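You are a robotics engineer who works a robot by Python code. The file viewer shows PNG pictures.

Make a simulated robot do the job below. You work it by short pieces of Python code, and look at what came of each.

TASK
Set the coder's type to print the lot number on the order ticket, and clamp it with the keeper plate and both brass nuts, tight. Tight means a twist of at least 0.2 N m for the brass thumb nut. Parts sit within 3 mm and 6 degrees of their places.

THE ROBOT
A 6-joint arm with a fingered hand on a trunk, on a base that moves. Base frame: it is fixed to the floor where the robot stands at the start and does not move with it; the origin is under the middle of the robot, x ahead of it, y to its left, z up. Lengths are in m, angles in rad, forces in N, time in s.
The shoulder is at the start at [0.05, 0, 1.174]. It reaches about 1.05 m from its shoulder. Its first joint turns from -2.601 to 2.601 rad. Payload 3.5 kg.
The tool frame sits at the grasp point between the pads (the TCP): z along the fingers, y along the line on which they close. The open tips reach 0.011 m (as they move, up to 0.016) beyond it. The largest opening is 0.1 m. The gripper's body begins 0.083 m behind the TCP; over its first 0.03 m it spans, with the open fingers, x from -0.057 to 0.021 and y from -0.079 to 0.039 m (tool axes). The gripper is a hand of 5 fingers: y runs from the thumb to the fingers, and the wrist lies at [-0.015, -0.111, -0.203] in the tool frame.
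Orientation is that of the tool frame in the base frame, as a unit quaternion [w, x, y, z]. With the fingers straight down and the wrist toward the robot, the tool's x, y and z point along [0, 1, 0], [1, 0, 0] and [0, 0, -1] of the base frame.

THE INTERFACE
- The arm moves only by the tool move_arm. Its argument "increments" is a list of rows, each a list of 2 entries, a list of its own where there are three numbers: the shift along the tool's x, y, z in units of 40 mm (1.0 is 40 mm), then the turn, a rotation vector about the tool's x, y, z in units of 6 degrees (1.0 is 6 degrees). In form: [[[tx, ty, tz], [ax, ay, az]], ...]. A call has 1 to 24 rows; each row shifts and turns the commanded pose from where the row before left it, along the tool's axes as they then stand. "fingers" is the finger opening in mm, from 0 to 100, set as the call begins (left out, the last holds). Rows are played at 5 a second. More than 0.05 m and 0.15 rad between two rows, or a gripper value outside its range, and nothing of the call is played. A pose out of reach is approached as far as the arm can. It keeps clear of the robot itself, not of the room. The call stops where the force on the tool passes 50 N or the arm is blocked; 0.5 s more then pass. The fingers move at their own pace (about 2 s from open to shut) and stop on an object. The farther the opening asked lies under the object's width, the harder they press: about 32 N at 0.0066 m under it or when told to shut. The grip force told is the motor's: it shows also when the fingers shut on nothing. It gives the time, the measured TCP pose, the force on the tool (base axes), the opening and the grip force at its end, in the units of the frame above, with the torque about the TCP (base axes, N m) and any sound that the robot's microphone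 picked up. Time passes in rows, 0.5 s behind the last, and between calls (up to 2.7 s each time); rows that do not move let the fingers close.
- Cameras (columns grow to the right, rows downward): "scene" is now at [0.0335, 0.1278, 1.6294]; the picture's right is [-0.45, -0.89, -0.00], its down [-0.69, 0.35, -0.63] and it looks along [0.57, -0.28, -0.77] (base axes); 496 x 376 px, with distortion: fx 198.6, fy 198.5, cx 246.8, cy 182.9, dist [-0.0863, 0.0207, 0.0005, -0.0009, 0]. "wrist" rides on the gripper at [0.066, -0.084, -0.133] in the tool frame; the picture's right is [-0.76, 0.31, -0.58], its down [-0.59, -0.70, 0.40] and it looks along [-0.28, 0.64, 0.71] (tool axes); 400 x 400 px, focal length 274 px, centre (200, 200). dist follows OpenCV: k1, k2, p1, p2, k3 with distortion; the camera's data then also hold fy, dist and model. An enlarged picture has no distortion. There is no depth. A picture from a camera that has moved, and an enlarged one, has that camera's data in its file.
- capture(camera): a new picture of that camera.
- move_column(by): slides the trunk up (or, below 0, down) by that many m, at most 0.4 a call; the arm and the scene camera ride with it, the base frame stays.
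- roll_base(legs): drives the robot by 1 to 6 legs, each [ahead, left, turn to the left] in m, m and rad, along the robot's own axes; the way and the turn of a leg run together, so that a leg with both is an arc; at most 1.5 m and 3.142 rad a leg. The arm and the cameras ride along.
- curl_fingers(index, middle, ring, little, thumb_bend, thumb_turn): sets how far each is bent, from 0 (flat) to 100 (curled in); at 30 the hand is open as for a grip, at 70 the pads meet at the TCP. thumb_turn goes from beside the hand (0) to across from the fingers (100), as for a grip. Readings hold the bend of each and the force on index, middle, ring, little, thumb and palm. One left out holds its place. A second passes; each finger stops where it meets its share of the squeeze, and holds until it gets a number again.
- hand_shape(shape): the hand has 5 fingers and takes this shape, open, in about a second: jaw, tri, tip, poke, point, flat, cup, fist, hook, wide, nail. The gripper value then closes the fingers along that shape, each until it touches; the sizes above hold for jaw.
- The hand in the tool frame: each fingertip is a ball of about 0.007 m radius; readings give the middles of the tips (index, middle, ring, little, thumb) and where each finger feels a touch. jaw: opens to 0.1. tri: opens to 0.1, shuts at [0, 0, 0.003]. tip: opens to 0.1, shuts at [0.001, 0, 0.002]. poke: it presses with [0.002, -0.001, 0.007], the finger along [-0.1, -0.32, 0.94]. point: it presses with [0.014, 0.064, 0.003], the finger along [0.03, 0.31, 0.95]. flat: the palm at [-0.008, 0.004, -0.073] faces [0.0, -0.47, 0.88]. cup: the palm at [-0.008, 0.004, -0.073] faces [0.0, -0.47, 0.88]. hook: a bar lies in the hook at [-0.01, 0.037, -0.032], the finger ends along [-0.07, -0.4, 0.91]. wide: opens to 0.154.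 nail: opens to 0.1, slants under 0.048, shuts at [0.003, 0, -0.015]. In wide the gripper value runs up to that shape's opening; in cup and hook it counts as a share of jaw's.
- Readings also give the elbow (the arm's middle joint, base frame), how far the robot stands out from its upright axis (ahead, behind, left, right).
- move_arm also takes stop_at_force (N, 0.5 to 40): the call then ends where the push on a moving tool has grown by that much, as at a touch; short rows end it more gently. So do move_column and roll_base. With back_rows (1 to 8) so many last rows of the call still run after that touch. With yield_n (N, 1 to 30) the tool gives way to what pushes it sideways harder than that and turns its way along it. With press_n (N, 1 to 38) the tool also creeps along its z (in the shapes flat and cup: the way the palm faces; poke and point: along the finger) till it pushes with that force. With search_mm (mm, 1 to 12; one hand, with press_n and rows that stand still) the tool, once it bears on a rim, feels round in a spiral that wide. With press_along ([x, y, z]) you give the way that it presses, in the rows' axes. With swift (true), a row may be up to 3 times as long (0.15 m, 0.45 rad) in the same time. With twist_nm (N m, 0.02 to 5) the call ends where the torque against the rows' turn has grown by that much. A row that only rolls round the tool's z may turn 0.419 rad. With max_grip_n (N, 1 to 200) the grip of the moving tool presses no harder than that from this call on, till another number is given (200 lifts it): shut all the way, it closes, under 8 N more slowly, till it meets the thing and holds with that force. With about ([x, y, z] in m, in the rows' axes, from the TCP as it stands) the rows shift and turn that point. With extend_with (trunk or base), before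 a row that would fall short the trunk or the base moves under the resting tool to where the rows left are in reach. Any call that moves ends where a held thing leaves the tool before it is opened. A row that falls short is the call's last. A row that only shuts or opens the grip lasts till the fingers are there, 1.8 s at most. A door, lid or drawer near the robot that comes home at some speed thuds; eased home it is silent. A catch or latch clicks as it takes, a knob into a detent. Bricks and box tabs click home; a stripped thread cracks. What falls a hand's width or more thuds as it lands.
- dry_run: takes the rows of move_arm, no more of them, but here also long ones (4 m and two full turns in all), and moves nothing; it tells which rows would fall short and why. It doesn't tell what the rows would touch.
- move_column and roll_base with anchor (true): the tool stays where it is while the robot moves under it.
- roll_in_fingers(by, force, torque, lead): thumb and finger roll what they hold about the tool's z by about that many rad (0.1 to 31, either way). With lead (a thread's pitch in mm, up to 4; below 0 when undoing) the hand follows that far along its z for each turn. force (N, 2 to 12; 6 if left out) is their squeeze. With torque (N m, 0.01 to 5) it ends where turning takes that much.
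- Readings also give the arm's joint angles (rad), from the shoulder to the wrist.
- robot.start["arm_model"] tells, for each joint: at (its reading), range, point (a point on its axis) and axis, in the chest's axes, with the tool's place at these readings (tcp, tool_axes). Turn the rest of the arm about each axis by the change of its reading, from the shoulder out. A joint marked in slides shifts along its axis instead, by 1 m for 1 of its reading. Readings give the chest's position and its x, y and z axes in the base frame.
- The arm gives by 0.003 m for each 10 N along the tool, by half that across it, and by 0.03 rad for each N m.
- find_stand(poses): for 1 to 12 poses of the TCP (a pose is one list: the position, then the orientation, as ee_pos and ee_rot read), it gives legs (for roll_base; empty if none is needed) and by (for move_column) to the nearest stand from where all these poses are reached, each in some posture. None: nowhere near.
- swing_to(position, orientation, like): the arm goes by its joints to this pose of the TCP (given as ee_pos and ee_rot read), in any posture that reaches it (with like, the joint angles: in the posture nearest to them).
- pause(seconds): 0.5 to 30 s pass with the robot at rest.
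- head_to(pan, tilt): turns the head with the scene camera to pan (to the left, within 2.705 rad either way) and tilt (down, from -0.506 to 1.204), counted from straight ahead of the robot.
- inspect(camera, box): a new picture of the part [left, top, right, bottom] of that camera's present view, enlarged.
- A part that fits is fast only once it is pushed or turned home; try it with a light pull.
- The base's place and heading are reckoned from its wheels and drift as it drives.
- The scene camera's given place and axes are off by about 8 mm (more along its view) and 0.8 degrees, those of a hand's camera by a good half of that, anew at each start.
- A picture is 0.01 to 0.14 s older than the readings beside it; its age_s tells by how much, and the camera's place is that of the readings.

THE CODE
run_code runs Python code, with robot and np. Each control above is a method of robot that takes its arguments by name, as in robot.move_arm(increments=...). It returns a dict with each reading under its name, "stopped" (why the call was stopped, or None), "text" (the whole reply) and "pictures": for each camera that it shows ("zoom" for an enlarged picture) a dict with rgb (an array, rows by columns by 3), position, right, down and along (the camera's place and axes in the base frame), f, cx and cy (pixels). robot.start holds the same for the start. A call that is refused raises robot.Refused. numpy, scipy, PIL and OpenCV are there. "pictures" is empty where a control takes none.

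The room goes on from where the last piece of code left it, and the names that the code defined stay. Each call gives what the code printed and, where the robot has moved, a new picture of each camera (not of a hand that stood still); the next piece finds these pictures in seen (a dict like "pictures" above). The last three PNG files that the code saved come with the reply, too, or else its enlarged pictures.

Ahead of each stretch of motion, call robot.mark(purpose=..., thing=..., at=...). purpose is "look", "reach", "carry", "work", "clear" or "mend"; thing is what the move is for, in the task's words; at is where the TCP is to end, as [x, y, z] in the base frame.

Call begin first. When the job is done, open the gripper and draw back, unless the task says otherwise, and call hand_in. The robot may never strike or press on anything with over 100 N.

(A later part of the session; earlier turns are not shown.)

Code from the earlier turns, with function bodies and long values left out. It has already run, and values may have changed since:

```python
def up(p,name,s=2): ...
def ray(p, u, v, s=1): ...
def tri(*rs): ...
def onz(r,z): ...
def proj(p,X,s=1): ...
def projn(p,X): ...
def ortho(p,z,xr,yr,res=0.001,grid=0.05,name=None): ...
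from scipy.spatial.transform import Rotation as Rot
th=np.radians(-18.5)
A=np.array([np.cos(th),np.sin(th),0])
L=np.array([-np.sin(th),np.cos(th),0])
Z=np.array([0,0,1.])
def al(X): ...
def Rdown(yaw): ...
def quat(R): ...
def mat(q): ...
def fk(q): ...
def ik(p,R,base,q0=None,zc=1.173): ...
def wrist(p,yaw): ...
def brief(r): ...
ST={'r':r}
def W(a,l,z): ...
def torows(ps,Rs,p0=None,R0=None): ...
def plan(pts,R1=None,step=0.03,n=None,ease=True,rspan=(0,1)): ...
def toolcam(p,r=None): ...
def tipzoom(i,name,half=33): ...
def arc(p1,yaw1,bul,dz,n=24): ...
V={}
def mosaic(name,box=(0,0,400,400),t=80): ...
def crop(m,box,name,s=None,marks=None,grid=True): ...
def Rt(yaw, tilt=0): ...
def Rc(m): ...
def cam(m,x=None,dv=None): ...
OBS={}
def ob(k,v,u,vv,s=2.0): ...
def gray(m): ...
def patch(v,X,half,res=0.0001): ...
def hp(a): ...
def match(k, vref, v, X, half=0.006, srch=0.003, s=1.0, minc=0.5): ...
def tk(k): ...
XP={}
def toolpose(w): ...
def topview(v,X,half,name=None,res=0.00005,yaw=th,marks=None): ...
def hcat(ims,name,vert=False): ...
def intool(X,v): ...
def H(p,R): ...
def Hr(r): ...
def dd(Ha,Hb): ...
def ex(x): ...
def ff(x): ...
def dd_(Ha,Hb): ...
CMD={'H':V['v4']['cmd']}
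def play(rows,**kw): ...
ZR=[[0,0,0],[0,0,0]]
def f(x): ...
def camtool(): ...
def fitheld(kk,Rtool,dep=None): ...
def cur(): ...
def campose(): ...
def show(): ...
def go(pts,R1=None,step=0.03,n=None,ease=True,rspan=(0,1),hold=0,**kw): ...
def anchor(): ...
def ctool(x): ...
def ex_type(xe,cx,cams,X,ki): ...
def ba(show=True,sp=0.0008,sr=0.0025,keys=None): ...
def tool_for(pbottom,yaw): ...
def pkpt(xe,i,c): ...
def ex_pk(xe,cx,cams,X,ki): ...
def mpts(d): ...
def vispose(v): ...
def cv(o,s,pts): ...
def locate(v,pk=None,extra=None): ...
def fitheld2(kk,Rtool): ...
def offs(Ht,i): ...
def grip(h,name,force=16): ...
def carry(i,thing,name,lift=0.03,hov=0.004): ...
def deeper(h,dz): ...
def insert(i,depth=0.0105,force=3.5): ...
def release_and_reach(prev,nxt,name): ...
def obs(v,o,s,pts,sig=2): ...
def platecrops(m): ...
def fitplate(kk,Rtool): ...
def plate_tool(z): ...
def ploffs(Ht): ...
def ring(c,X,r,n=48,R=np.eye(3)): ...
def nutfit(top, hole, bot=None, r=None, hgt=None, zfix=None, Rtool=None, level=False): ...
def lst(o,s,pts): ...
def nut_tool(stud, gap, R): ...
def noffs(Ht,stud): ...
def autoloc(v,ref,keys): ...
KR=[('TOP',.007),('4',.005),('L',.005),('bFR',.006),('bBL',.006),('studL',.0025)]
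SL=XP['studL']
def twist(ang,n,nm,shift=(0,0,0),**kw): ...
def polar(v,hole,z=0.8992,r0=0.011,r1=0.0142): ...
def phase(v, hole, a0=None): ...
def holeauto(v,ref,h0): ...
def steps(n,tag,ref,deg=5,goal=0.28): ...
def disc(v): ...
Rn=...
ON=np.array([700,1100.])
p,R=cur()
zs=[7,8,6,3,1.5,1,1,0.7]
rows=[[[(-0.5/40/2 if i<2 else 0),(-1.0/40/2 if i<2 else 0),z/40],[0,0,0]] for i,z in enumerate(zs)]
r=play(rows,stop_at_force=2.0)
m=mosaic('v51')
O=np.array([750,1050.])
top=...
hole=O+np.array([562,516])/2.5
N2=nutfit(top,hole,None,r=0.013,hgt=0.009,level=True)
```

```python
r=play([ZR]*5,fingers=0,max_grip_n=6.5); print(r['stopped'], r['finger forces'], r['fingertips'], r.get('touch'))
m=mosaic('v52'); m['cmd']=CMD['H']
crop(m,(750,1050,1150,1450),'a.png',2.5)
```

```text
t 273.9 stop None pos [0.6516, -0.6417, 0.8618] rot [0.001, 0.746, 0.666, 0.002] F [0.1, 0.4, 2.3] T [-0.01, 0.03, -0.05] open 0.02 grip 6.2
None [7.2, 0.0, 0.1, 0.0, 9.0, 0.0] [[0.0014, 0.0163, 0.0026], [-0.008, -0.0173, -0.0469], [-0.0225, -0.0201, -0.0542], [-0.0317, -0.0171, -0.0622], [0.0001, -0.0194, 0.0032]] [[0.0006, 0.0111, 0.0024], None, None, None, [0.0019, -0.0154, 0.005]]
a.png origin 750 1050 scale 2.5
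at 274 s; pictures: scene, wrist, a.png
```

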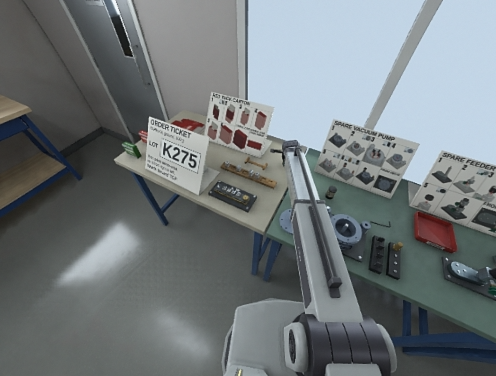

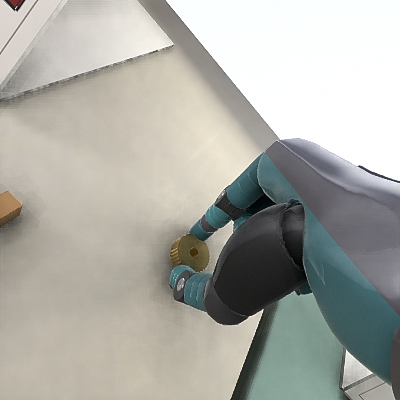

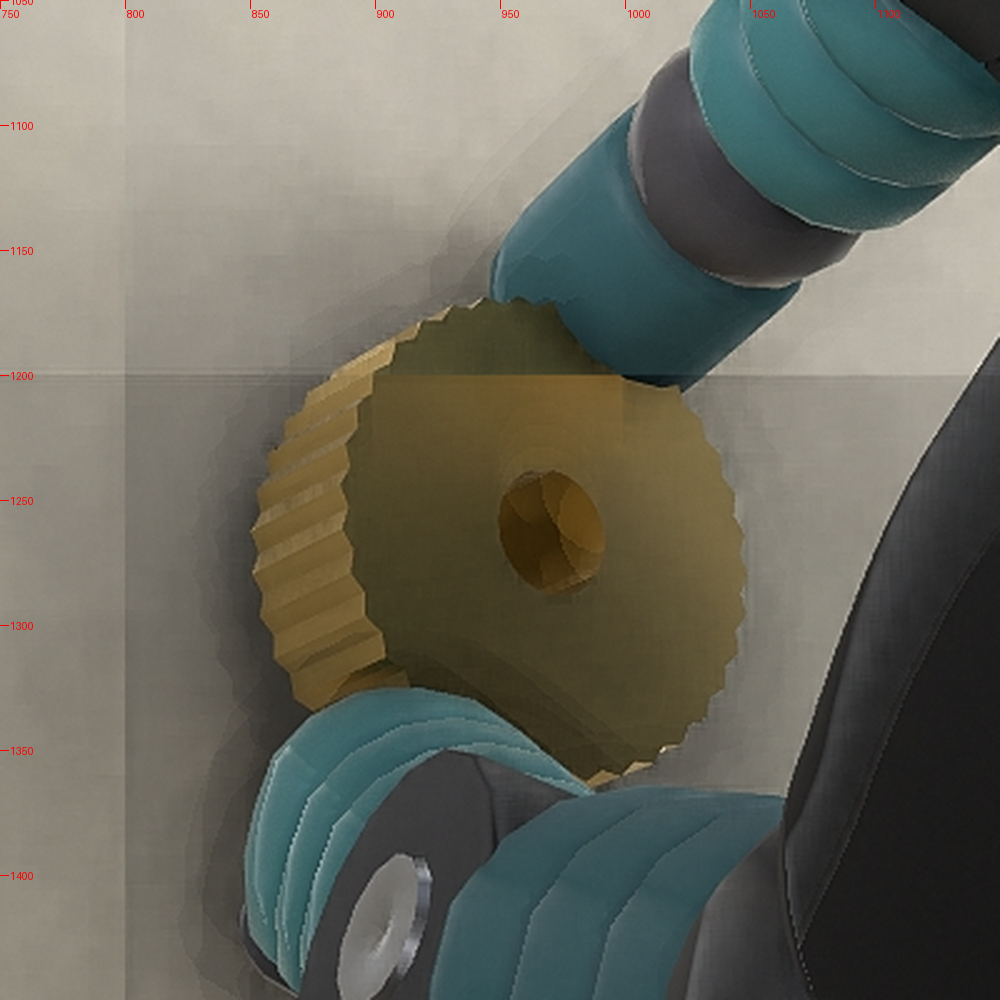

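```python
p,R=cur()
R2=Rdown(th+np.radians(14)) if abs(np.degrees(Rot.from_matrix(Rdown(th+np.radians(12)).T@Rn).magnitude()))<1 else None
print(R2 is not None)
tgt=nut_tool(SL,0.011,R2); print(al(tgt))
pts=[W(0.8203,-0.4026,0.885),W(0.805,-0.395,0.92),W(0.75,-0.362,0.935),W(0.57,-0.25,0.938),W(0.495,-0.187,0.935),tgt+Z*0.004,tgt]
ps,Rs=plan(pts,R2,0.03,None,True,(0.1,0.9))
print(len(ps))
for q,Rq in zip(ps,Rs): print(al(q), al(q+Rq@np.array([0.069,-0.091,-0.144])))
print(robot.dry_run(increments=torows(ps,Rs))['text'])
```

```text
True
[ 0.4711 -0.1685  0.9217]
20
[ 0.8203 -0.4026  0.8734] [ 0.7169 -0.354   1.0174]
[ 0.8175 -0.4013  0.8994] [ 0.7142 -0.3527  1.0434]
[ 0.8047 -0.3948  0.9202] [ 0.7013 -0.3464  1.0642]
[ 0.7861 -0.3841  0.9287] [ 0.6826 -0.3359  1.0727]
[ 0.7624 -0.3696  0.9339] [ 0.6588 -0.3217  1.0779]
[ 0.7401 -0.356   0.9354] [ 0.6363 -0.3083  1.0794]
[ 0.7182 -0.343   0.936 ] [ 0.6143 -0.2955  1.08  ]
[ 0.696  -0.3299  0.9366] [ 0.592  -0.2828  1.0806]
[ 0.6738 -0.3169  0.9371] [ 0.5697 -0.2699  1.0811]
[ 0.6516 -0.3036  0.9374] [ 0.5474 -0.2569  1.0814]
[ 0.6296 -0.2901  0.9377] [ 0.5253 -0.2436  1.0817]
[ 0.6079 -0.2762  0.9379] [ 0.5034 -0.23    1.0819]
[ 0.5866 -0.2618  0.938 ] [ 0.482  -0.2159  1.082 ]
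[ 0.5659 -0.2469  0.938 ] [ 0.4612 -0.2012  1.082 ]
[ 0.5458 -0.2307  0.9377] [ 0.4411 -0.1853  1.0817]
[ 0.5263 -0.2137  0.937 ] [ 0.4214 -0.1685  1.081 ]
[ 0.5069 -0.1968  0.9359] [ 0.4019 -0.1519  1.0799]
[ 0.4859 -0.1798  0.9336] [ 0.3809 -0.1349  1.0776]
[ 0.4717 -0.169   0.9275] [ 0.3667 -0.124   1.0715]
[ 0.4711 -0.1685  0.9217] [ 0.3661 -0.1236  1.0657]
every row is in reach
fingertips at the last pose, as now bent (base frame): [[0.409, -0.309, 0.919], [0.375, -0.316, 0.969], [0.37, -0.331, 0.976], [0.373, -0.34, 0.984], [0.373, -0.307, 0.919]]
at 274 s; pictures: scene, wrist
```

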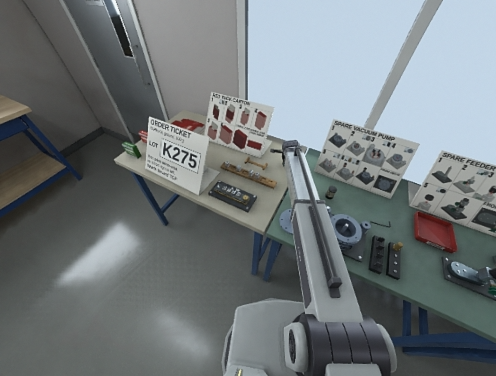

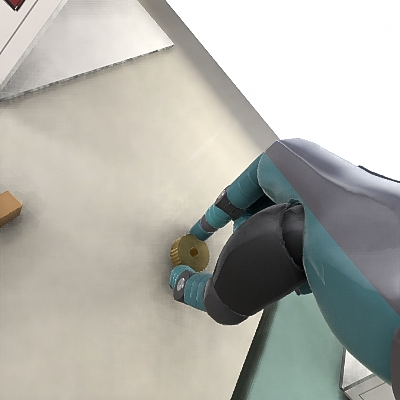

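```python
robot.mark(purpose='carry',thing='second brass nut',at=nut_tool(SL,-0.007,R2).tolist())
p,R=cur()
ps2=np.vstack([p+Z*0.004,ps]); Rs2=np.concatenate([R[None],Rs])
r=play(torows(ps2,Rs2)); print(r['stopped'], r['finger forces'], r['fingertips'], r.get('touch'))
m=mosaic('v53'); m['cmd']=CMD['H']
crop(m,(750,1050,1150,1450),'a.png',2.5)
crop(m,(0,0,2000,2000),'b.png',0.6)
print(al(campose()[0]), al(cur()[0]))
```

```text
t 278.6 stop None pos [0.3919, -0.3101, 0.9223] rot [0.002, 0.735, 0.678, 0.004] F [-0.1, 0.3, 0.0] T [-0.01, 0.0, -0.01] open 0.0198 grip 6.3
None [6.8, 0.0, 0.0, 0.1, 6.9, 0.1] [[0.0014, 0.0163, 0.0026], [-0.0082, -0.0154, -0.0493], [-0.0229, -0.0193, -0.0547], [-0.032, -0.0172, -0.0633], [0.0001, -0.0194, 0.0032]] [[0.0, 0.0108, 0.0031], None, None, None, [0.001, -0.0139, 0.0031]]
a.png origin 750 1050 scale 2.5
b.png origin 0 0 scale 0.6
[ 0.4698 -0.1687  0.9229] [ 0.4711 -0.1685  0.9217]
at 279 s; pictures: scene, wrist, a.png, b.png
```

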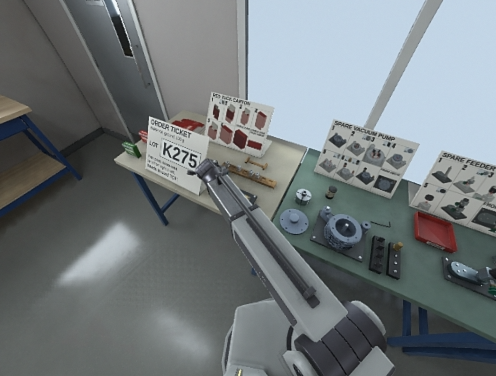

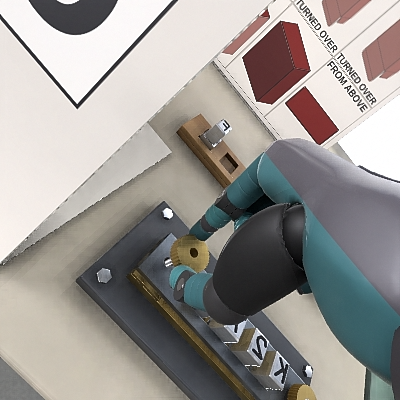

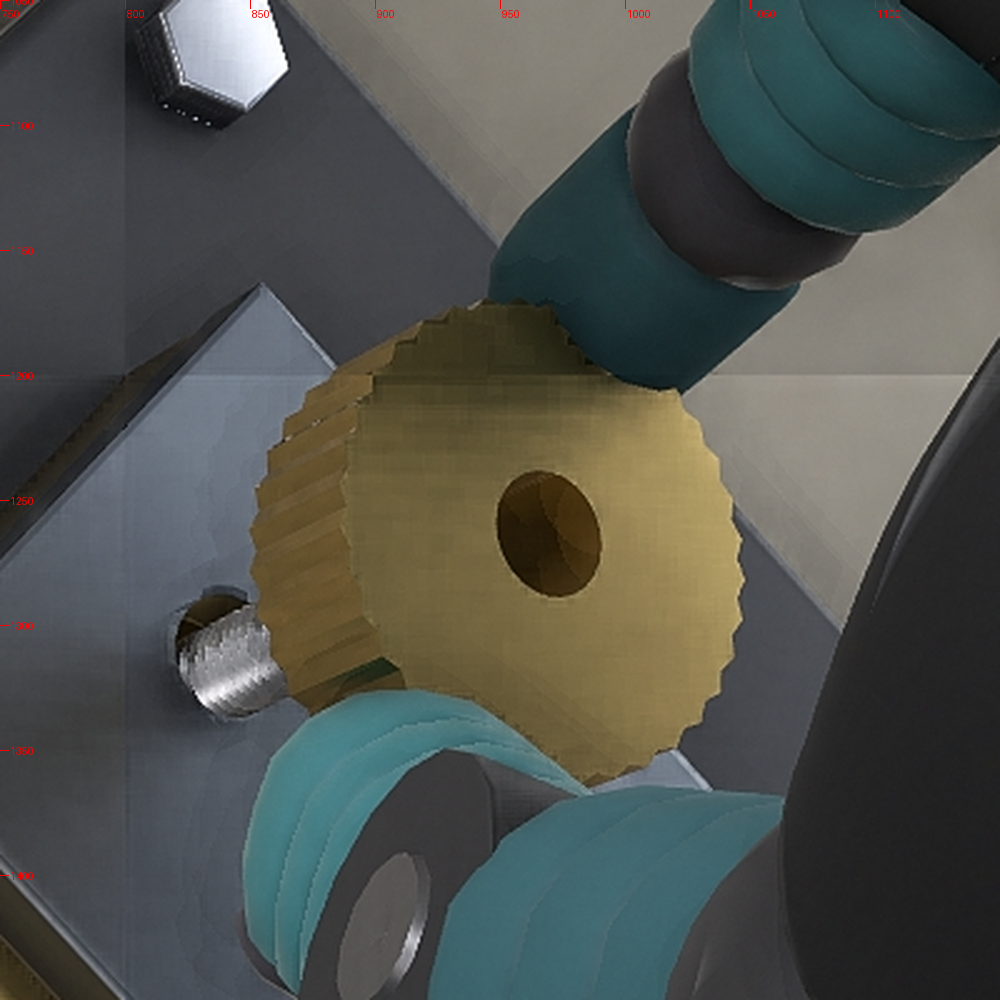

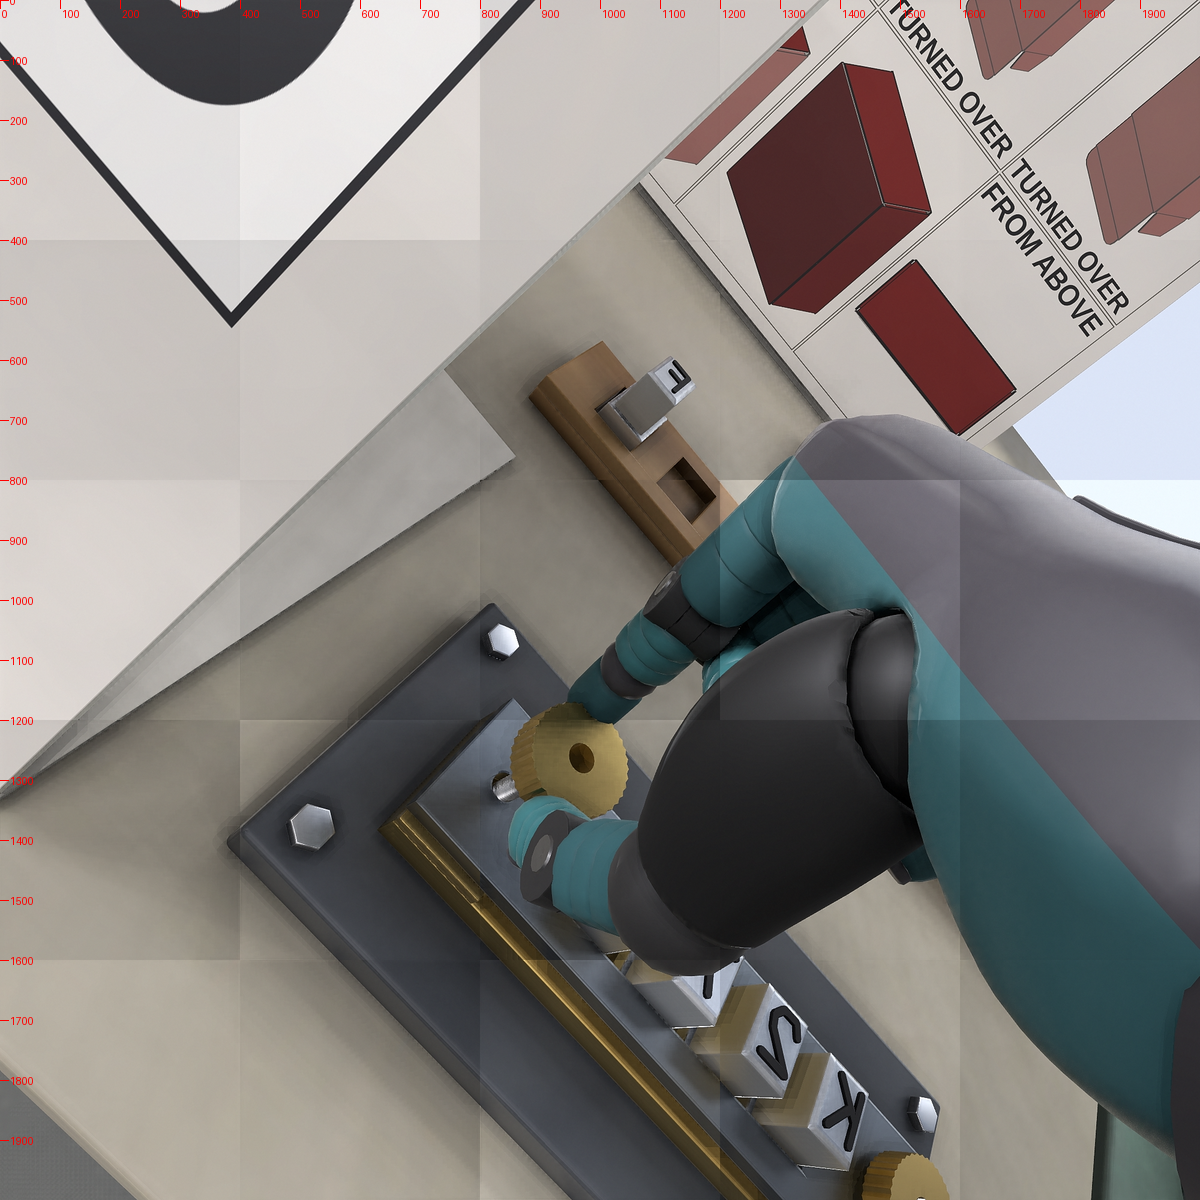

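```python
top=[O+np.array(p)/2.5 for p in [(482,303),(450,309),(420,324),(394,346),(372,376),(356,407),(346,447),(341,487),(341,529),(347,573),(360,615),(380,654),(676,390),(698,422),(717,460),(731,500),(742,540),(745,580),(742,622),(736,660),(722,695),(703,725),(678,750),(650,769),(617,779)]]
bot=[O+np.array(p)/2.5 for p in [(283,419),(266,449),(255,488),(250,529),(250,570),(257,612),(270,650),(289,692)]]
hole=O+np.array([549,533])/2.5
HN=nutfit(top,hole,bot,r=0.013,hgt=0.009)
print(XP.keys())
c=cam(V['v53'])
for k in XP: print(k, al(XP[k]), projn(c,XP[k][None])[0].round(0), [v for v in OBS.get(k,{})])
print(KR)
```

```text
nut top in tool [ 0.02 -1.82  0.58] tilt right/away [-0.62  0.22] r,h [13.  9.] rms 0.5 sd [0.2  0.26 0.43 0.45 0.53]
dict_keys(['F', 'K', 'L', '2', 'holeL', 'triA', 'triB', 'triC', 'bBL', 'bBR', 'pk4BL', 'plBL', 'plFL', 'rackFL', 'TOP', 'tri', 'padBL', 'padBR', 'winFL', 'winBL', '4', 'sheet', 'c1', 'c2', 'c3', 'c4', 'rackBL', 'c5', 'c6', 'studL', 'padFL', 'padFR', 'holeR', 'winBR', 'winFR', 'plBR', 'plFR', 'nut2', 'studR', 'padRBR', 'padRFR', 'bFR'])
F [ 0.6428 -0.119   0.8954] [1131.  627.] ['v1', 'v2', 'v3', 'v4', 'v6', 'v7', 'v28', 'v29', 'v30', 'v31']
K [ 0.6412 -0.1557  0.8957] [1232.  750.] ['v1', 'v2', 'v3', 'v4']
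L [ 0.6399 -0.1928  0.8957] [1332.  873.] ['v1', 'v2', 'v6', 'v7', 'v24', 'v28', 'v29', 'v30', 'v31', 'v27', 'v37', 'v38', 'v39', 'v40', 'v42', 'v47']
2 [ 0.6391 -0.2301  0.8956] [1430.  992.] ['v1', 'v2', 'v6', 'v7']
holeL [ 0.7456 -0.1747  0.8708] [1339.  699.] ['v1', 'v2', 'v3', 'v6', 'v7', 'v21']
triA [ 0.5174 -0.2275  0.8674] [1139. 1385.] ['v1', 'v2', 'v7', 'v16', 'v17', 'v19', 'v37']
triB [ 0.5026 -0.2206  0.8674] [1081. 1418.] ['v1', 'v2', 'v7', 'v16', 'v17', 'v19', 'v20']
triC [ 0.5024 -0.2341  0.8674] [1129. 1471.] ['v1', 'v2', 'v7', 'v16', 'v17', 'v19', 'v20']
bBL [ 0.5145 -0.1438  0.8708] [ 841. 1065.] ['v1', 'v2', 'v7', 'v28', 'v29', 'v30', 'v31', 'v37', 'v38', 'v39', 'v40', 'v42', 'v47']
bBR [ 0.5099 -0.3517  0.8708] [1547. 1857.] ['v1', 'v7']
pk4BL [ 0.4818 -0.1979  0.8763] [ 970. 1407.] []
plBL [ 0.7654 -0.1616  0.8707] [1332.  641.] ['v1', 'v2', 'v3', 'v4', 'v7']
plFL [ 0.7259 -0.1603  0.8705] [1286.  688.] ['v1', 'v2', 'v4', 'v6', 'v21', 'v7']
rackFL [ 0.6206 -0.0846  0.8648] [910. 625.] ['v1', 'v2', 'v3', 'v4']
TOP [ 0.5096 -0.2568  0.8674] [1223. 1525.] ['v1', 'v2', 'v7', 'v8', 'v9', 'v12', 'v13', 'v37', 'v38', 'v39', 'v40', 'v41', 'v42', 'v47']
tri [ 0.5073 -0.2272  0.8674] [1116. 1424.] ['v1', 'v2', 'v7', 'v8', 'v9', 'v12', 'v13']
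padBL [ 0.492  -0.1557  0.8809] [ 844. 1174.] ['v2', 'v1', 'v7', 'v16', 'v19', 'v23']
padBR [ 0.4915 -0.1832  0.8808] [ 955. 1296.] ['v2', 'v1', 'v7', 'v16', 'v17', 'v19', 'v23']
winFL [ 0.7343 -0.2046  0.8708] [1392.  791.] ['v2', 'v1', 'v6', 'v21', 'v7']
winBL [ 0.7556 -0.2049  0.8707] [1411.  762.] ['v2', 'v1', 'v21', 'v7']
4 [ 0.6362 -0.3077  0.8956] [1627. 1235.] ['v1', 'v3', 'v6', 'v14', 'v21', 'v27', 'v37', 'v38', 'v39', 'v40', 'v42', 'v47']
sheet [ 0.5898 -0.101   0.8536] [860. 760.] ['v2', 'v3', 'v4']
c1 [ 0.8071 -0.1207  0.8678] [1285.  505.] ['v2', 'v3', 'v1', 'v4']
c2 [ 0.8086 -0.0198  0.8678] [1085.  257.] ['v2', 'v3', 'v1']
c3 [ 0.8223 -0.1535  0.8959] [1428.  514.] ['v2', 'v3', 'v4']
c4 [ 0.8398 -0.243   0.9282] [1695.  648.] ['v2', 'v3']
rackBL [ 0.6642 -0.0858  0.8658] [1005.  566.] ['v2', 'v3', 'v4']
c5 [ 0.8177 -0.0547  0.8905] [1215.  284.] ['v4', 'v3', 'v2']
c6 [ 0.8057 -0.1483  0.8615] [1323.  584.] ['v4', 'v3', 'v2']
studL [ 0.4698 -0.1689  0.9012] [ 892. 1294.] ['v16', 'v17', 'v19', 'v1', 'v23', 'v31', 'v37', 'v38', 'v39', 'v40', 'v42', 'v47']
padFL [ 0.4484 -0.1546  0.8808] [ 669. 1362.] ['v16', 'v17', 'v19', 'v23', 'v28', 'v29', 'v30', 'v31']
padFR [ 0.4479 -0.1823  0.8808] [ 800. 1501.] ['v16', 'v17', 'v19', 'v23', 'v28', 'v29', 'v30', 'v31']
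holeR [ 0.7425 -0.3308  0.8707] [1653. 1086.] ['v21', 'v14', 'v7']
winBR [ 0.7532 -0.3015  0.8707] [1601.  998.] ['v21', 'v14', 'v7', 'v24']
winFR [ 0.7325 -0.3011  0.8707] [1589. 1034.] ['v21', 'v14', 'v7', 'v24']
plBR [ 0.7615 -0.3451  0.8707] [1688. 1084.] ['v21', 'v14']
plFR [ 0.7222 -0.3443  0.8707] [1670. 1157.] ['v21', 'v14']
nut2 [ 0.8195 -0.4009  0.8629] [1781. 1111.] ['v14', 'v24', 'v32', 'v33']
studR [ 0.4666 -0.3249  0.901 ] [1554. 2022.] ['v7', 'v24', 'v31']
padRBR [ 0.4881 -0.3392  0.8808] [1529. 1932.] ['v7', 'v24']
padRFR [ 0.4446 -0.3383  0.8809] [1468. 2211.] ['v28', 'v29', 'v30', 'v31', 'v37']
bFR [ 0.432  -0.3502  0.8708] [1443. 2337.] ['v31', 'v30', 'v29', 'v28', 'v37', 'v38', 'v39', 'v40', 'v42', 'v47']
[('TOP', 0.007), ('4', 0.005), ('L', 0.005), ('bFR', 0.006), ('bBL', 0.006), ('studL', 0.0025)]
at 279 s; pictures: none, as the robot has not moved
```

```python
c=cam(V['v53'])
o,d=ray(c,519,1377); Xb=o+d*(0.8708-o[2])/d[2]; print(al(Xb))
for v in V:
    try:
        cc=cam(V[v]); print(v, projn(cc,Xb[None])[0].round(0), al(cc['position']), 'dv' in V[v])
    except Exception as e: print(v,e)
```

```text
[ 0.436  -0.1417  0.8708]
v1 [-153.   20.] [ 0.4832 -0.4512  1.1155] True
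v2 [-485. 2013.] [ 0.468  -0.1885  1.105 ] True
v3 [-1153.  4149.] [ 0.5517 -0.1506  1.073 ] True
v4 [-822. 5138.] [ 0.5526 -0.1166  1.0421] True
v5 [-899. 5290.] [ 0.5545 -0.1176  1.0415] True
v6 [-940. 4574.] [ 0.5752 -0.1298  1.0942] True
v7 [-483. 1509.] [ 0.3984 -0.2389  1.0733] True
v8 [-294. 1008.] [ 0.3537 -0.2512  1.0446] True
v9 [-307.  964.] [ 0.3553 -0.2494  1.0341] True
v10 [-4177.  5884.] [ 0.5483 -0.1611  1.0303] False
v11 [-4109.  5726.] [ 0.5478 -0.1627  1.0316] False
v12 [-110. 1006.] [ 0.3761 -0.1925  1.0522] True
v13 [-126.  951.] [ 0.375  -0.1933  1.0371] True
v14 [41829. -5773.] [ 0.5475 -0.3139  1.0291] True
v15 [53502. -7195.] [ 0.5447 -0.3143  1.0296] False
v16 [  65. 1208.] [ 0.3742 -0.164   1.0471] True
v17 [ 142. 1002.] [ 0.3641 -0.1844  1.0456] True
v18 [  86. 1142.] [ 0.3747 -0.1661  1.0466] False
v19 [  85. 1143.] [ 0.3748 -0.1661  1.0466] True
v20 [ 122. 1083.] [ 0.3741 -0.1714  1.038 ] True
v21 [-75401.  23014.] [ 0.5472 -0.275   1.0298] True
v22 [-94410.  28058.] [ 0.5474 -0.2766  1.0299] False
v23 [ 301. 1264.] [ 0.3799 -0.1394  1.0506] True
v24 [ 321. 1238.] [ 0.3804 -0.1392  1.0371] True
v25 [ 6323. -4721.] [ 0.655  -0.1806  1.0157] False
v26 [ 6561. -4878.] [ 0.6524 -0.1823  1.0166] False
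v27 [-12495.  13243.] [ 0.617  -0.1812  1.075 ] True
v28 [ -18. 1105.] [ 0.379  -0.177   1.0584] True
v29 [ -12. 1154.] [ 0.3808 -0.1758  1.0574] True
v30 [  -3. 1119.] [ 0.3787 -0.1761  1.0557] True
v31 [  -4. 1050.] [ 0.3799 -0.1762  1.0323] True
v32 [16311.  3482.] [ 0.5792 -0.3849  1.0118] False
v33 [9062. 1412.] [ 0.6452 -0.4     1.0303] False
v34 [7203. 1496.] [ 0.6446 -0.3998  1.0081] False
v35 [7082. 1450.] [ 0.647  -0.3999  1.0075] False
v36 [10049.  1431.] [ 0.6409 -0.3987  1.0357] False
v37 [-390.  462.] [ 0.3635 -0.2766  1.0593] True
v38 [-400.  403.] [ 0.3639 -0.2748  1.0489] True
v39 [-397.  381.] [ 0.3629 -0.2753  1.0463] True
v40 [-401.  367.] [ 0.3632 -0.275   1.0443] True
v41 [ 303. 3696.] [ 0.5273 -0.2455  1.0449] True
v42 [-163.  378.] [ 0.357  -0.2902  1.0525] True
v43 [-177.  299.] [ 0.3575 -0.2904  1.043 ] False
v44 [-907.  599.] [ 0.3789 -0.2533  1.0426] False
v45 [-1320.  1050.] [ 0.3994 -0.2323  1.0422] False
v46 [-1847.  2654.] [ 0.4517 -0.2126  1.0418] False
v47 [-207.  400.] [ 0.3563 -0.2855  1.0579] True
v48 [-257.  294.] [ 0.3589 -0.2895  1.0427] False
v49 [-249.  318.] [ 0.3608 -0.2885  1.0429] False
w0 [-361.  370.] [ 0.3623 -0.2786  1.0427] False
w1 [-537.  436.] [ 0.3688 -0.2697  1.0434] False
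w2 [-665.  518.] [ 0.3737 -0.2594  1.0437] False
w3 [-810.  587.] [ 0.3767 -0.2534  1.043 ] False
w4 [-991.  719.] [ 0.3846 -0.2468  1.0432] False
w5 [-1171.   875.] [ 0.3917 -0.2411  1.0439] False
x0 [-1311.  1039.] [ 0.3991 -0.234   1.0431] False
x1 [-1492.  1285.] [ 0.4085 -0.2283  1.042 ] False
x2 [-1607.  1507.] [ 0.4161 -0.2237  1.0429] False
y0 [-1825.  1865.] [ 0.4296 -0.2214  1.042 ] False
v50 [5626.   75.] [ 0.7174 -0.3525  1.0341] False
v50b [5626.   75.] [ 0.7174 -0.3525  1.0341] False
v51 [4767.  347.] [ 0.7157 -0.3529  1.0068] False
v52 [4776.  332.] [ 0.717  -0.3523  1.0072] False
v53 [ 519. 1377.] [ 0.3636 -0.1242  1.0664] False
at 279 s; pictures: none, as the robot has not moved
```

```python
crop(V['v53'],(440,1300,600,1460),'a.png',5,marks=[(519,1377)])
crop(V['v24'],(240,1160,400,1320),'b.png',5,marks=[(321,1238)])
crop(V['v53'],(760,990,920,1150),'c.png',5,marks=[(841,1065)])
```

```text
a.png origin 440 1300 scale 5
b.png origin 240 1160 scale 5
c.png origin 760 990 scale 5
at 279 s; pictures: a.png, b.png, c.png
```

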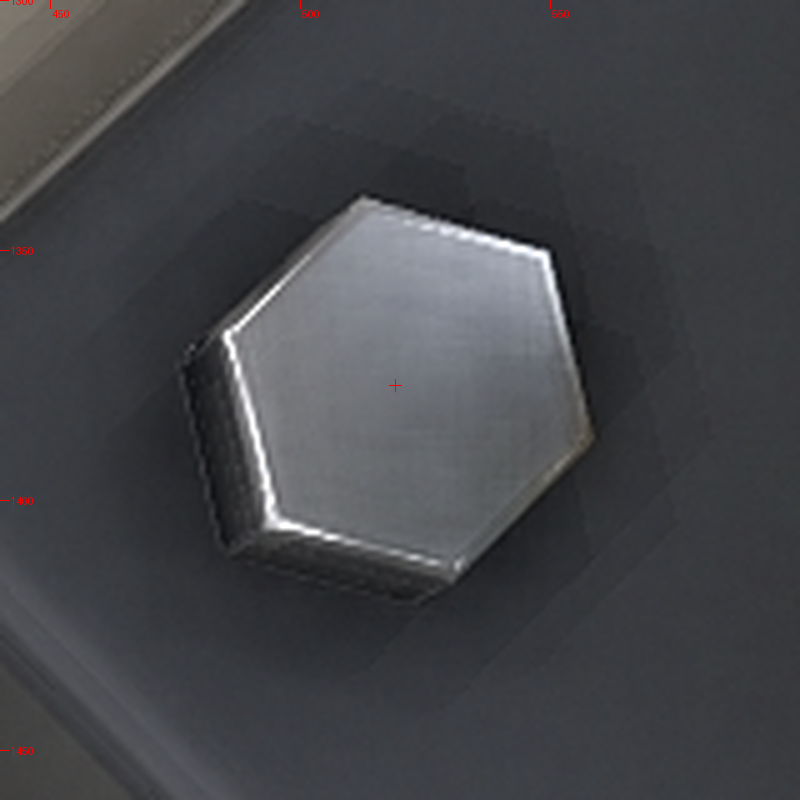

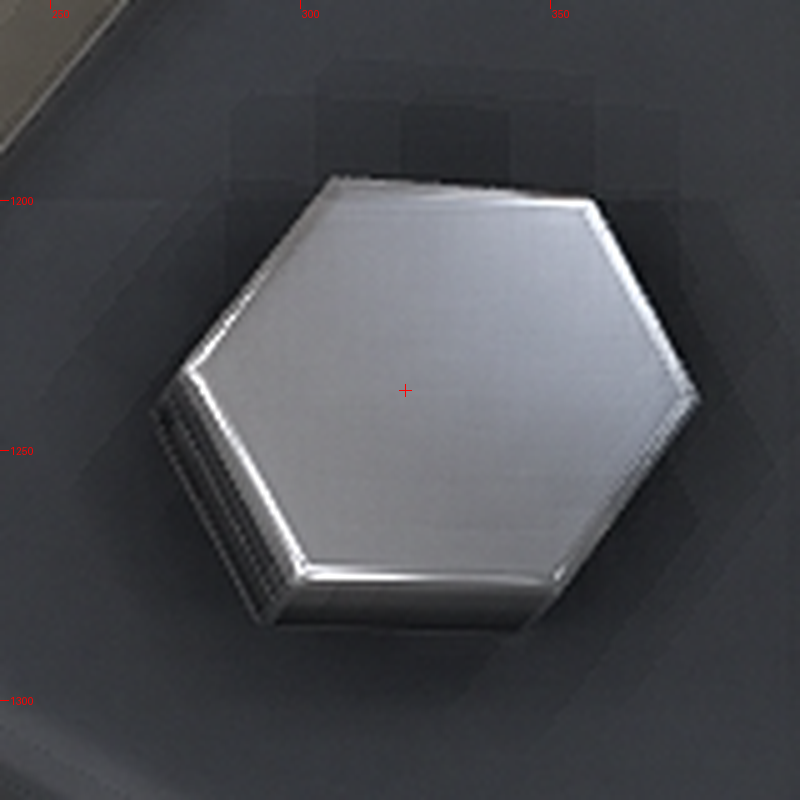

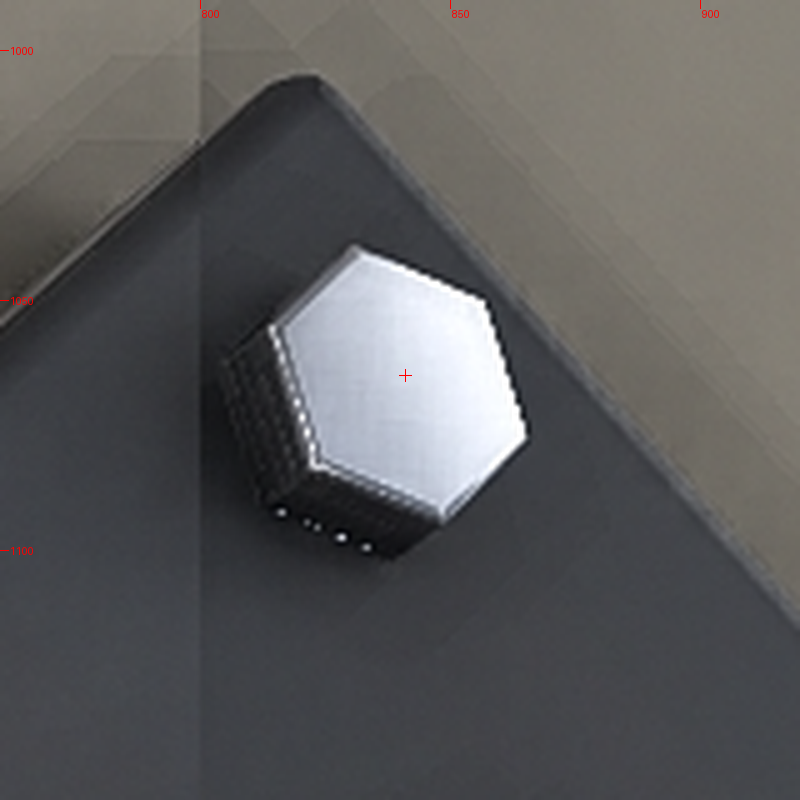

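```python
q24=np.array([240,1160])+np.mean([(338,192),(585,208),(685,397),(555,573),(306,570),(197,374)],0)/5
q53=np.array([440,1300])+np.mean([(368,210),(543,257),(585,432),(455,565),(277,520),(232,338)],0)/5
ob('bFL','v24',*q24,1.0); XP['bFL']=onz(ray(cam(V['v24']),*q24),0.8708); print(al(XP['bFL']))
for v in ['v23','v16','v17','v19','v20']:
    d=match('bFL','v24',v,XP['bFL'],half=0.006,srch=0.003); print(v,None if d[0] is None else (al(d[0])*1000).round(2),d[1])
ob('bFL','v53',*q53,1.0)
for k,hf,ref in [('F',0.005,'v31'),('bBL',0.006,'v31'),('bBR',0.005,'v7')]:
    d=match(k,ref,'v53',XP[k],half=hf,srch=0.004,s=1.2); print(k,None if d[0] is None else (al(d[0])*1000).round(2),d[1],OBS[k].get('v53'))
locate('v53'); Hv=vispose('v53'); noffs(Hv,SL)
c=cam(V['v53'])
for k in OBS:
    if 'v53' in OBS[k]: print(k,(projn(c,XP[k][None])[0]-OBS[k]['v53'][:2]).round(1))
# stud outline
mk=[]
for z in (0.8875,0.893,0.9012):
    mk.append(projn(c,np.array([np.r_[SL[:2],z]+0.003*(np.cos(t)*A+np.sin(t)*L) for t in np.linspace(0,2*np.pi,40)])))
crop(V['v53'],(790,1250,930,1390),'a.png',6,marks=mk)
```

```text
[ 0.4365 -0.1423  0.8708]
v23 [-0.05  0.17  0.  ] 0.9789454
v16 [-0.    0.13  0.  ] 0.95833904
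v17 [0.08 0.18 0.  ] 0.957155
v19 [-0.14  0.18  0.  ] 0.96065634
v20 [0.12 0.3  0.  ] 0.89673305
F [-1.18 -0.29  0.  ] 0.873186 (1130.1846328439824, 629.4496086642905, 1.2)
bBL [-0.58  0.07  0.  ] 0.95671827 (839.063429601108, 1066.779227000586, 1.2)
bBR [-0.61  0.92  0.  ] 0.9091235 (1543.9726087451552, 1857.2463083515217, 1.2)
locate v53 n 4 dv [-0.19 -0.1   0.6  -0.43 -0.43  0.96] rms 0.37 vis-cmd [-1.29 -0.32  1.9   0.37 -0.48 -0.04]
nut underside - stud top (a,l,z) mm [-1.72 -0.22 12.78]
F [-0.5 -0.7]
bBL [-0.  -0.4]
bBR [-0.2  0.6]
bFL [0.4 0.2]
a.png origin 790 1250 scale 6
at 279 s; pictures: a.png
```

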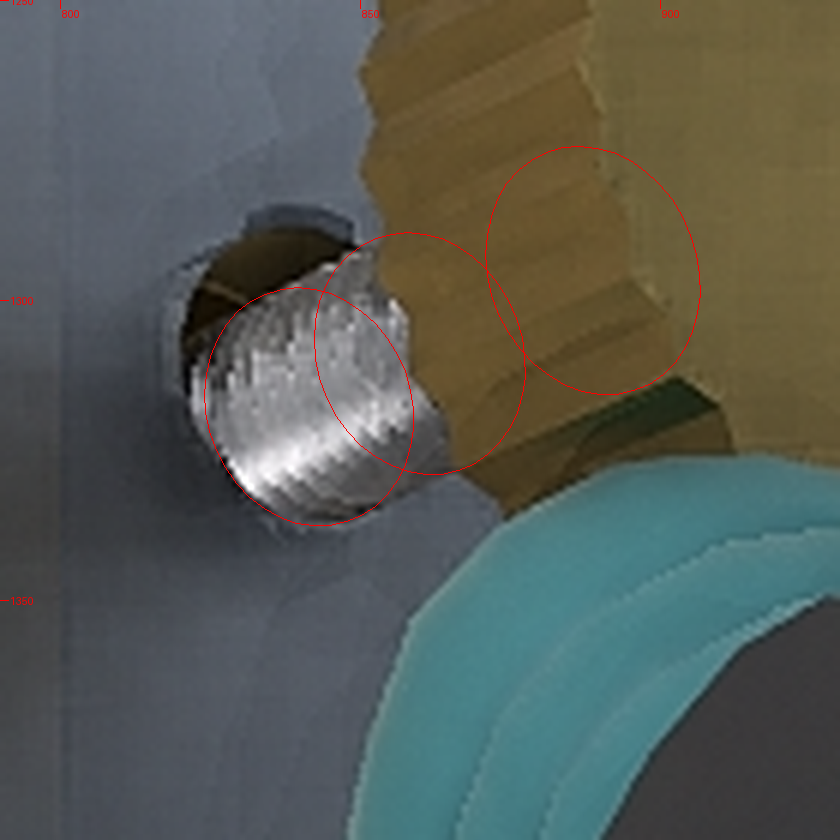

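```python
CMD['H']=Hv.copy()
tgt=nut_tool(SL,0.0045,R2)
r=go([tgt],R2,n=3,ease=False,hold=0,stop_at_force=2.5); print(r['stopped'])
m=mosaic('v54'); m['cmd']=CMD['H']
KL=[('F',0.005),('bBL',0.006),('bBR',0.005),('bFL',0.006)]
Hv=autoloc('v54','v53',KL); noffs(Hv,SL)
crop(m,(750,1050,1150,1450),'a.png',2.5,marks=[hole]+top)
```

```text
t 279.7 stop None pos [0.3948, -0.3098, 0.9134] rot [-0.001, 0.735, 0.678, 0.001] F [-0.2, -0.7, -0.1] T [-0.03, -0.02, -0.01] open 0.0198 grip 6.4
  cmd [ 0.4716 -0.1685  0.9153] read [ 0.4727 -0.1685  0.9134] cam [ 0.4718 -0.1692  0.915 ] cam-cmd rot [ 0.05 -0.01 -0.04] fing [6.8, 0.1, 0.1, 0.0, 6.9, 0.0]
None
locate v54 n 4 dv [ 0.05  0.94  0.67  1.08 -1.12  0.33] rms 0.3 vis-cmd [ 0.06  0.52  0.39  0.13 -0.05 -0.02]
nut underside - stud top (a,l,z) mm [0.07 0.54 4.88]
a.png origin 750 1050 scale 2.5
at 280 s; pictures: scene, wrist, a.png
```

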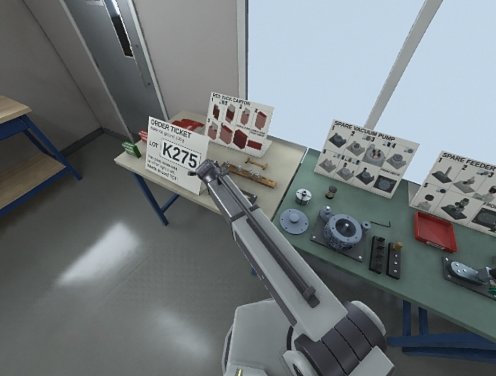

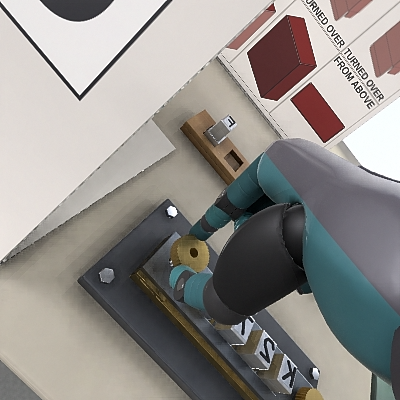

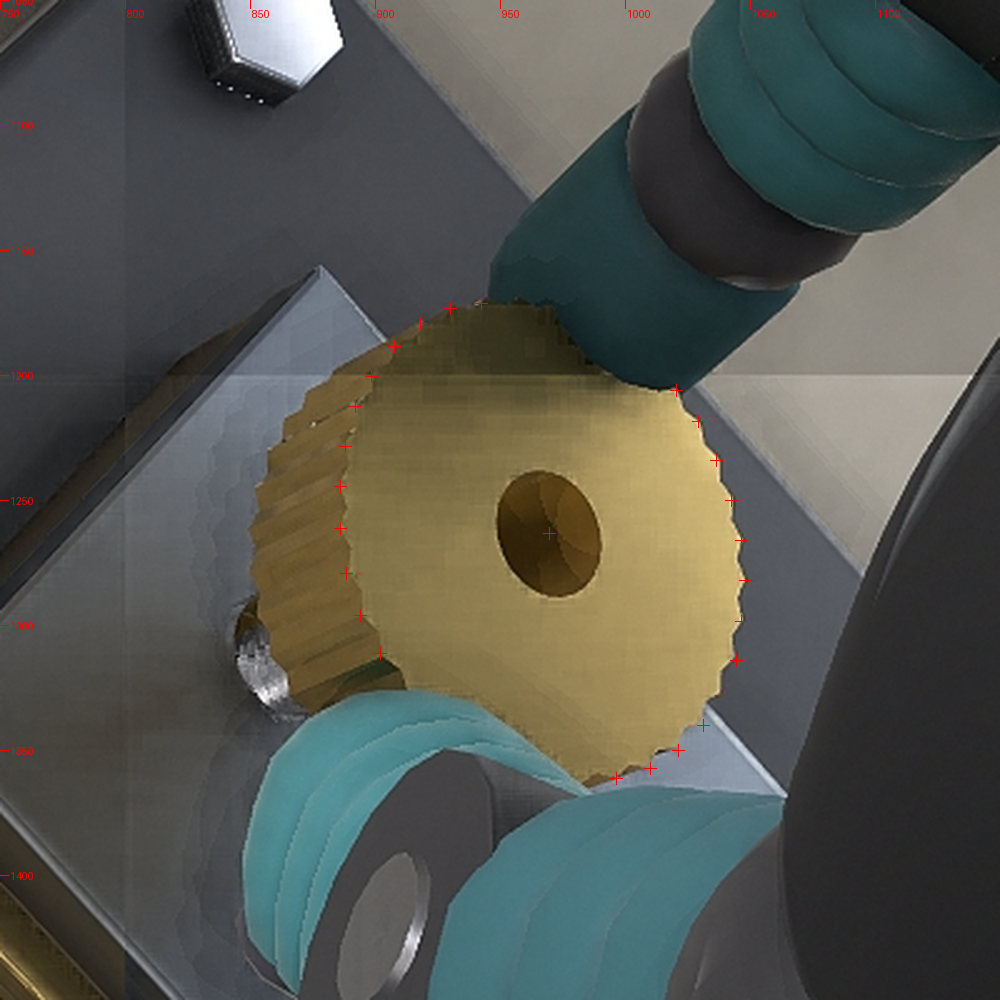

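```python
CMD['H']=Hv.copy()
gaps=[0.0035,0.002,0.0005,-0.001,-0.0025,-0.004,-0.0052,-0.0062,-0.007,-0.0076,-0.0082]
ps=np.array([nut_tool(SL,g,R2) for g in gaps]); Rs=np.array([R2]*len(gaps))
r=play(torows(ps,Rs),stop_at_force=2.5); print(r['stopped'],r['finger forces'],r.get('touch')); print(r['text'][:300])
m=mosaic('v55'); m['cmd']=CMD['H']
Hv=autoloc('v55','v54',KL); noffs(Hv,SL); print(al(Hv[:3,3]))
crop(m,(750,1050,1150,1450),'a.png',2.5,marks=[hole]+top)
```

```text
t 282.7 stop stopped in row 11: the force on the tool changed by as much as was asked; the commanded pose now lies on the row's line, as far along as the tool got pos [0.3942, -0.3089, 0.9017] rot [-0.002, 0.734, 0.679, -0.003] F [-0.7, -1.2, 0.9] T [0.02, 0.01, -0.02] open 0.0194 grip 6.2
stopped in row 11: the force on the tool changed by as much as was asked; the commanded pose now lies on the row's line, as far along as the tool got [6.5, 0.1, 0.1, 0.0, 7.2, 0.1] [[-0.0001, 0.0106, 0.0027], None, None, None, [0.0009, -0.0145, 0.003]]
time_s: 282.7
ee_pos: [0.3942, -0.3089, 0.9017]
ee_rot: [-0.002, 0.734, 0.679, -0.003]
ft_force: [-0.7, -1.2, 0.9]
wrist_torque: [0.02, 0.01, -0.02]
opening: 0.0194
gripper_force: 6.2
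shape: tip
bend: [63.0, 100.0, 100.0, 100.0, 60.0, 100.0]
finger forces: [6.5, 0.1, 0.1, 0.0, 7.2, 0.1]
fingertips: 
locate v55 n 4 dv [ 0.33  0.5   0.3   1.23 -0.42  0.35] rms 0.32 vis-cmd [-0.02  0.45  0.66 -0.15  0.29 -0.04]
nut underside - stud top (a,l,z) mm [-0.07  0.43 -7.53]
[ 0.4716 -0.1681  0.9032]
a.png origin 750 1050 scale 2.5
at 283 s; pictures: scene, wrist, a.png
```

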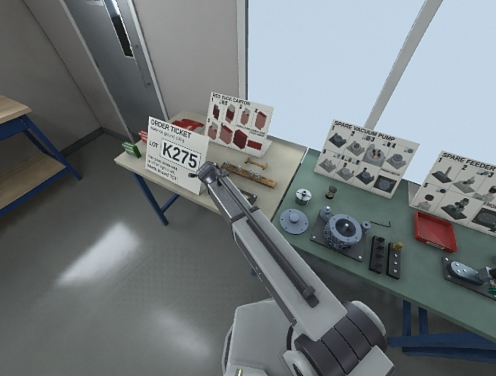

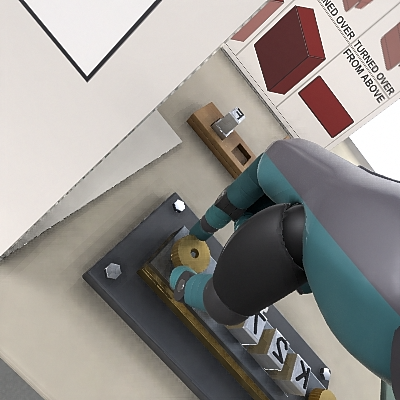

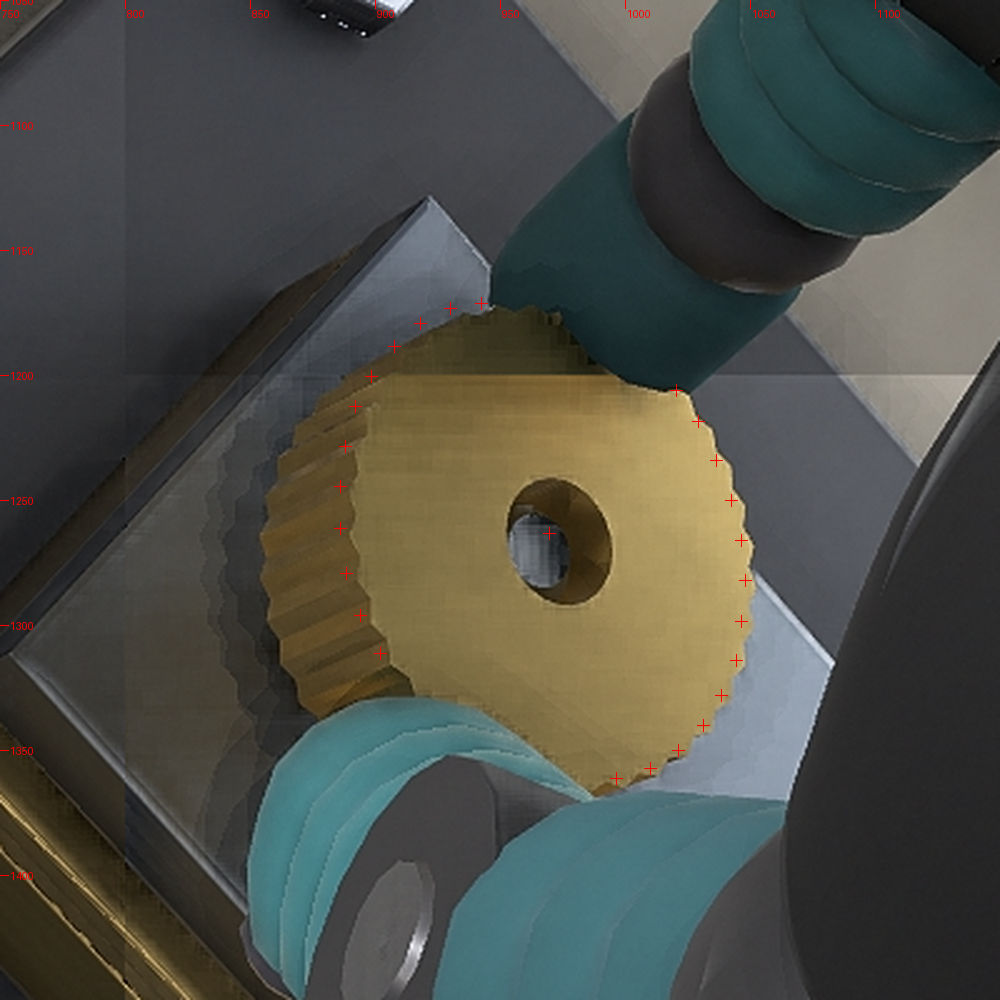

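```python
robot.mark(purpose='work',thing='second brass nut',at=(np.r_[SL[:2],0.8995]).tolist())
r=robot.roll_in_fingers(by=12.6,force=6,lead=1.0); ST['r']=r; print(r['text'])
anchor()
m=mosaic('v56'); m['cmd']=CMD['H']
Hv=autoloc('v56','v55',KL); print(al(Hv[:3,3]))
crop(m,(750,1050,1150,1450),'a.png',2.5,marks=[projn(cam(m),SL[None])[0]])
```

```text
time_s: 320.6
ee_pos: [0.3942, -0.3084, 0.8994]
ee_rot: [-0.002, 0.734, 0.679, -0.003]
ft_force: [0.0, -1.0, -0.3]
wrist_torque: [0.01, -0.03, -0.02]
opening: 0.0224
gripper_force: 0.2
shape: tip
bend: [59.0, 94.0, 96.0, 99.0, 60.0, 100.0]
finger forces: [0.0, 0.1, 0.0, 0.1, 0.0, 0.0]
fingertips: [[0.0087, 0.0192, 0.0039], [-0.0073, -0.013, -0.0376], [-0.023, -0.0167, -0.0454], [-0.0315, -0.0156, -0.0534], [-0.0091, -0.022, 0.0028]]
joint angles: [-0.691, 1.461, 0.0, 0.155, -0.504, -1.033, 0.941]
elbow: [0.2085, -0.3808, 1.113]
trunk travel left (down, up): [-0.669, 0.041]
robot x, y, heading: [-0.2519, -0.7205, 0.005]
stands out: [0.689, 0.326, 0.504, 0.31]
chest position: [-0.2533, -0.7193, 1.1744]
chest axes: [[1.0, 0.0036, 0.0007], [-0.0036, 1.0, -0.0016], [-0.0007, 0.0016, 1.0]]
head pan, tilt: [0.148, 0.848]
fingers rolled: 12.601
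strokes: 19
locate v56 n 4 dv [ 0.01  0.41 -0.04  0.92  1.29  1.37] rms 0.29 vis-cmd [-0.37  0.09  0.94  0.06  0.05  0.  ]
[ 0.4712 -0.1678  0.9015]
a.png origin 750 1050 scale 2.5
at 321 s; pictures: scene, wrist, a.png
```

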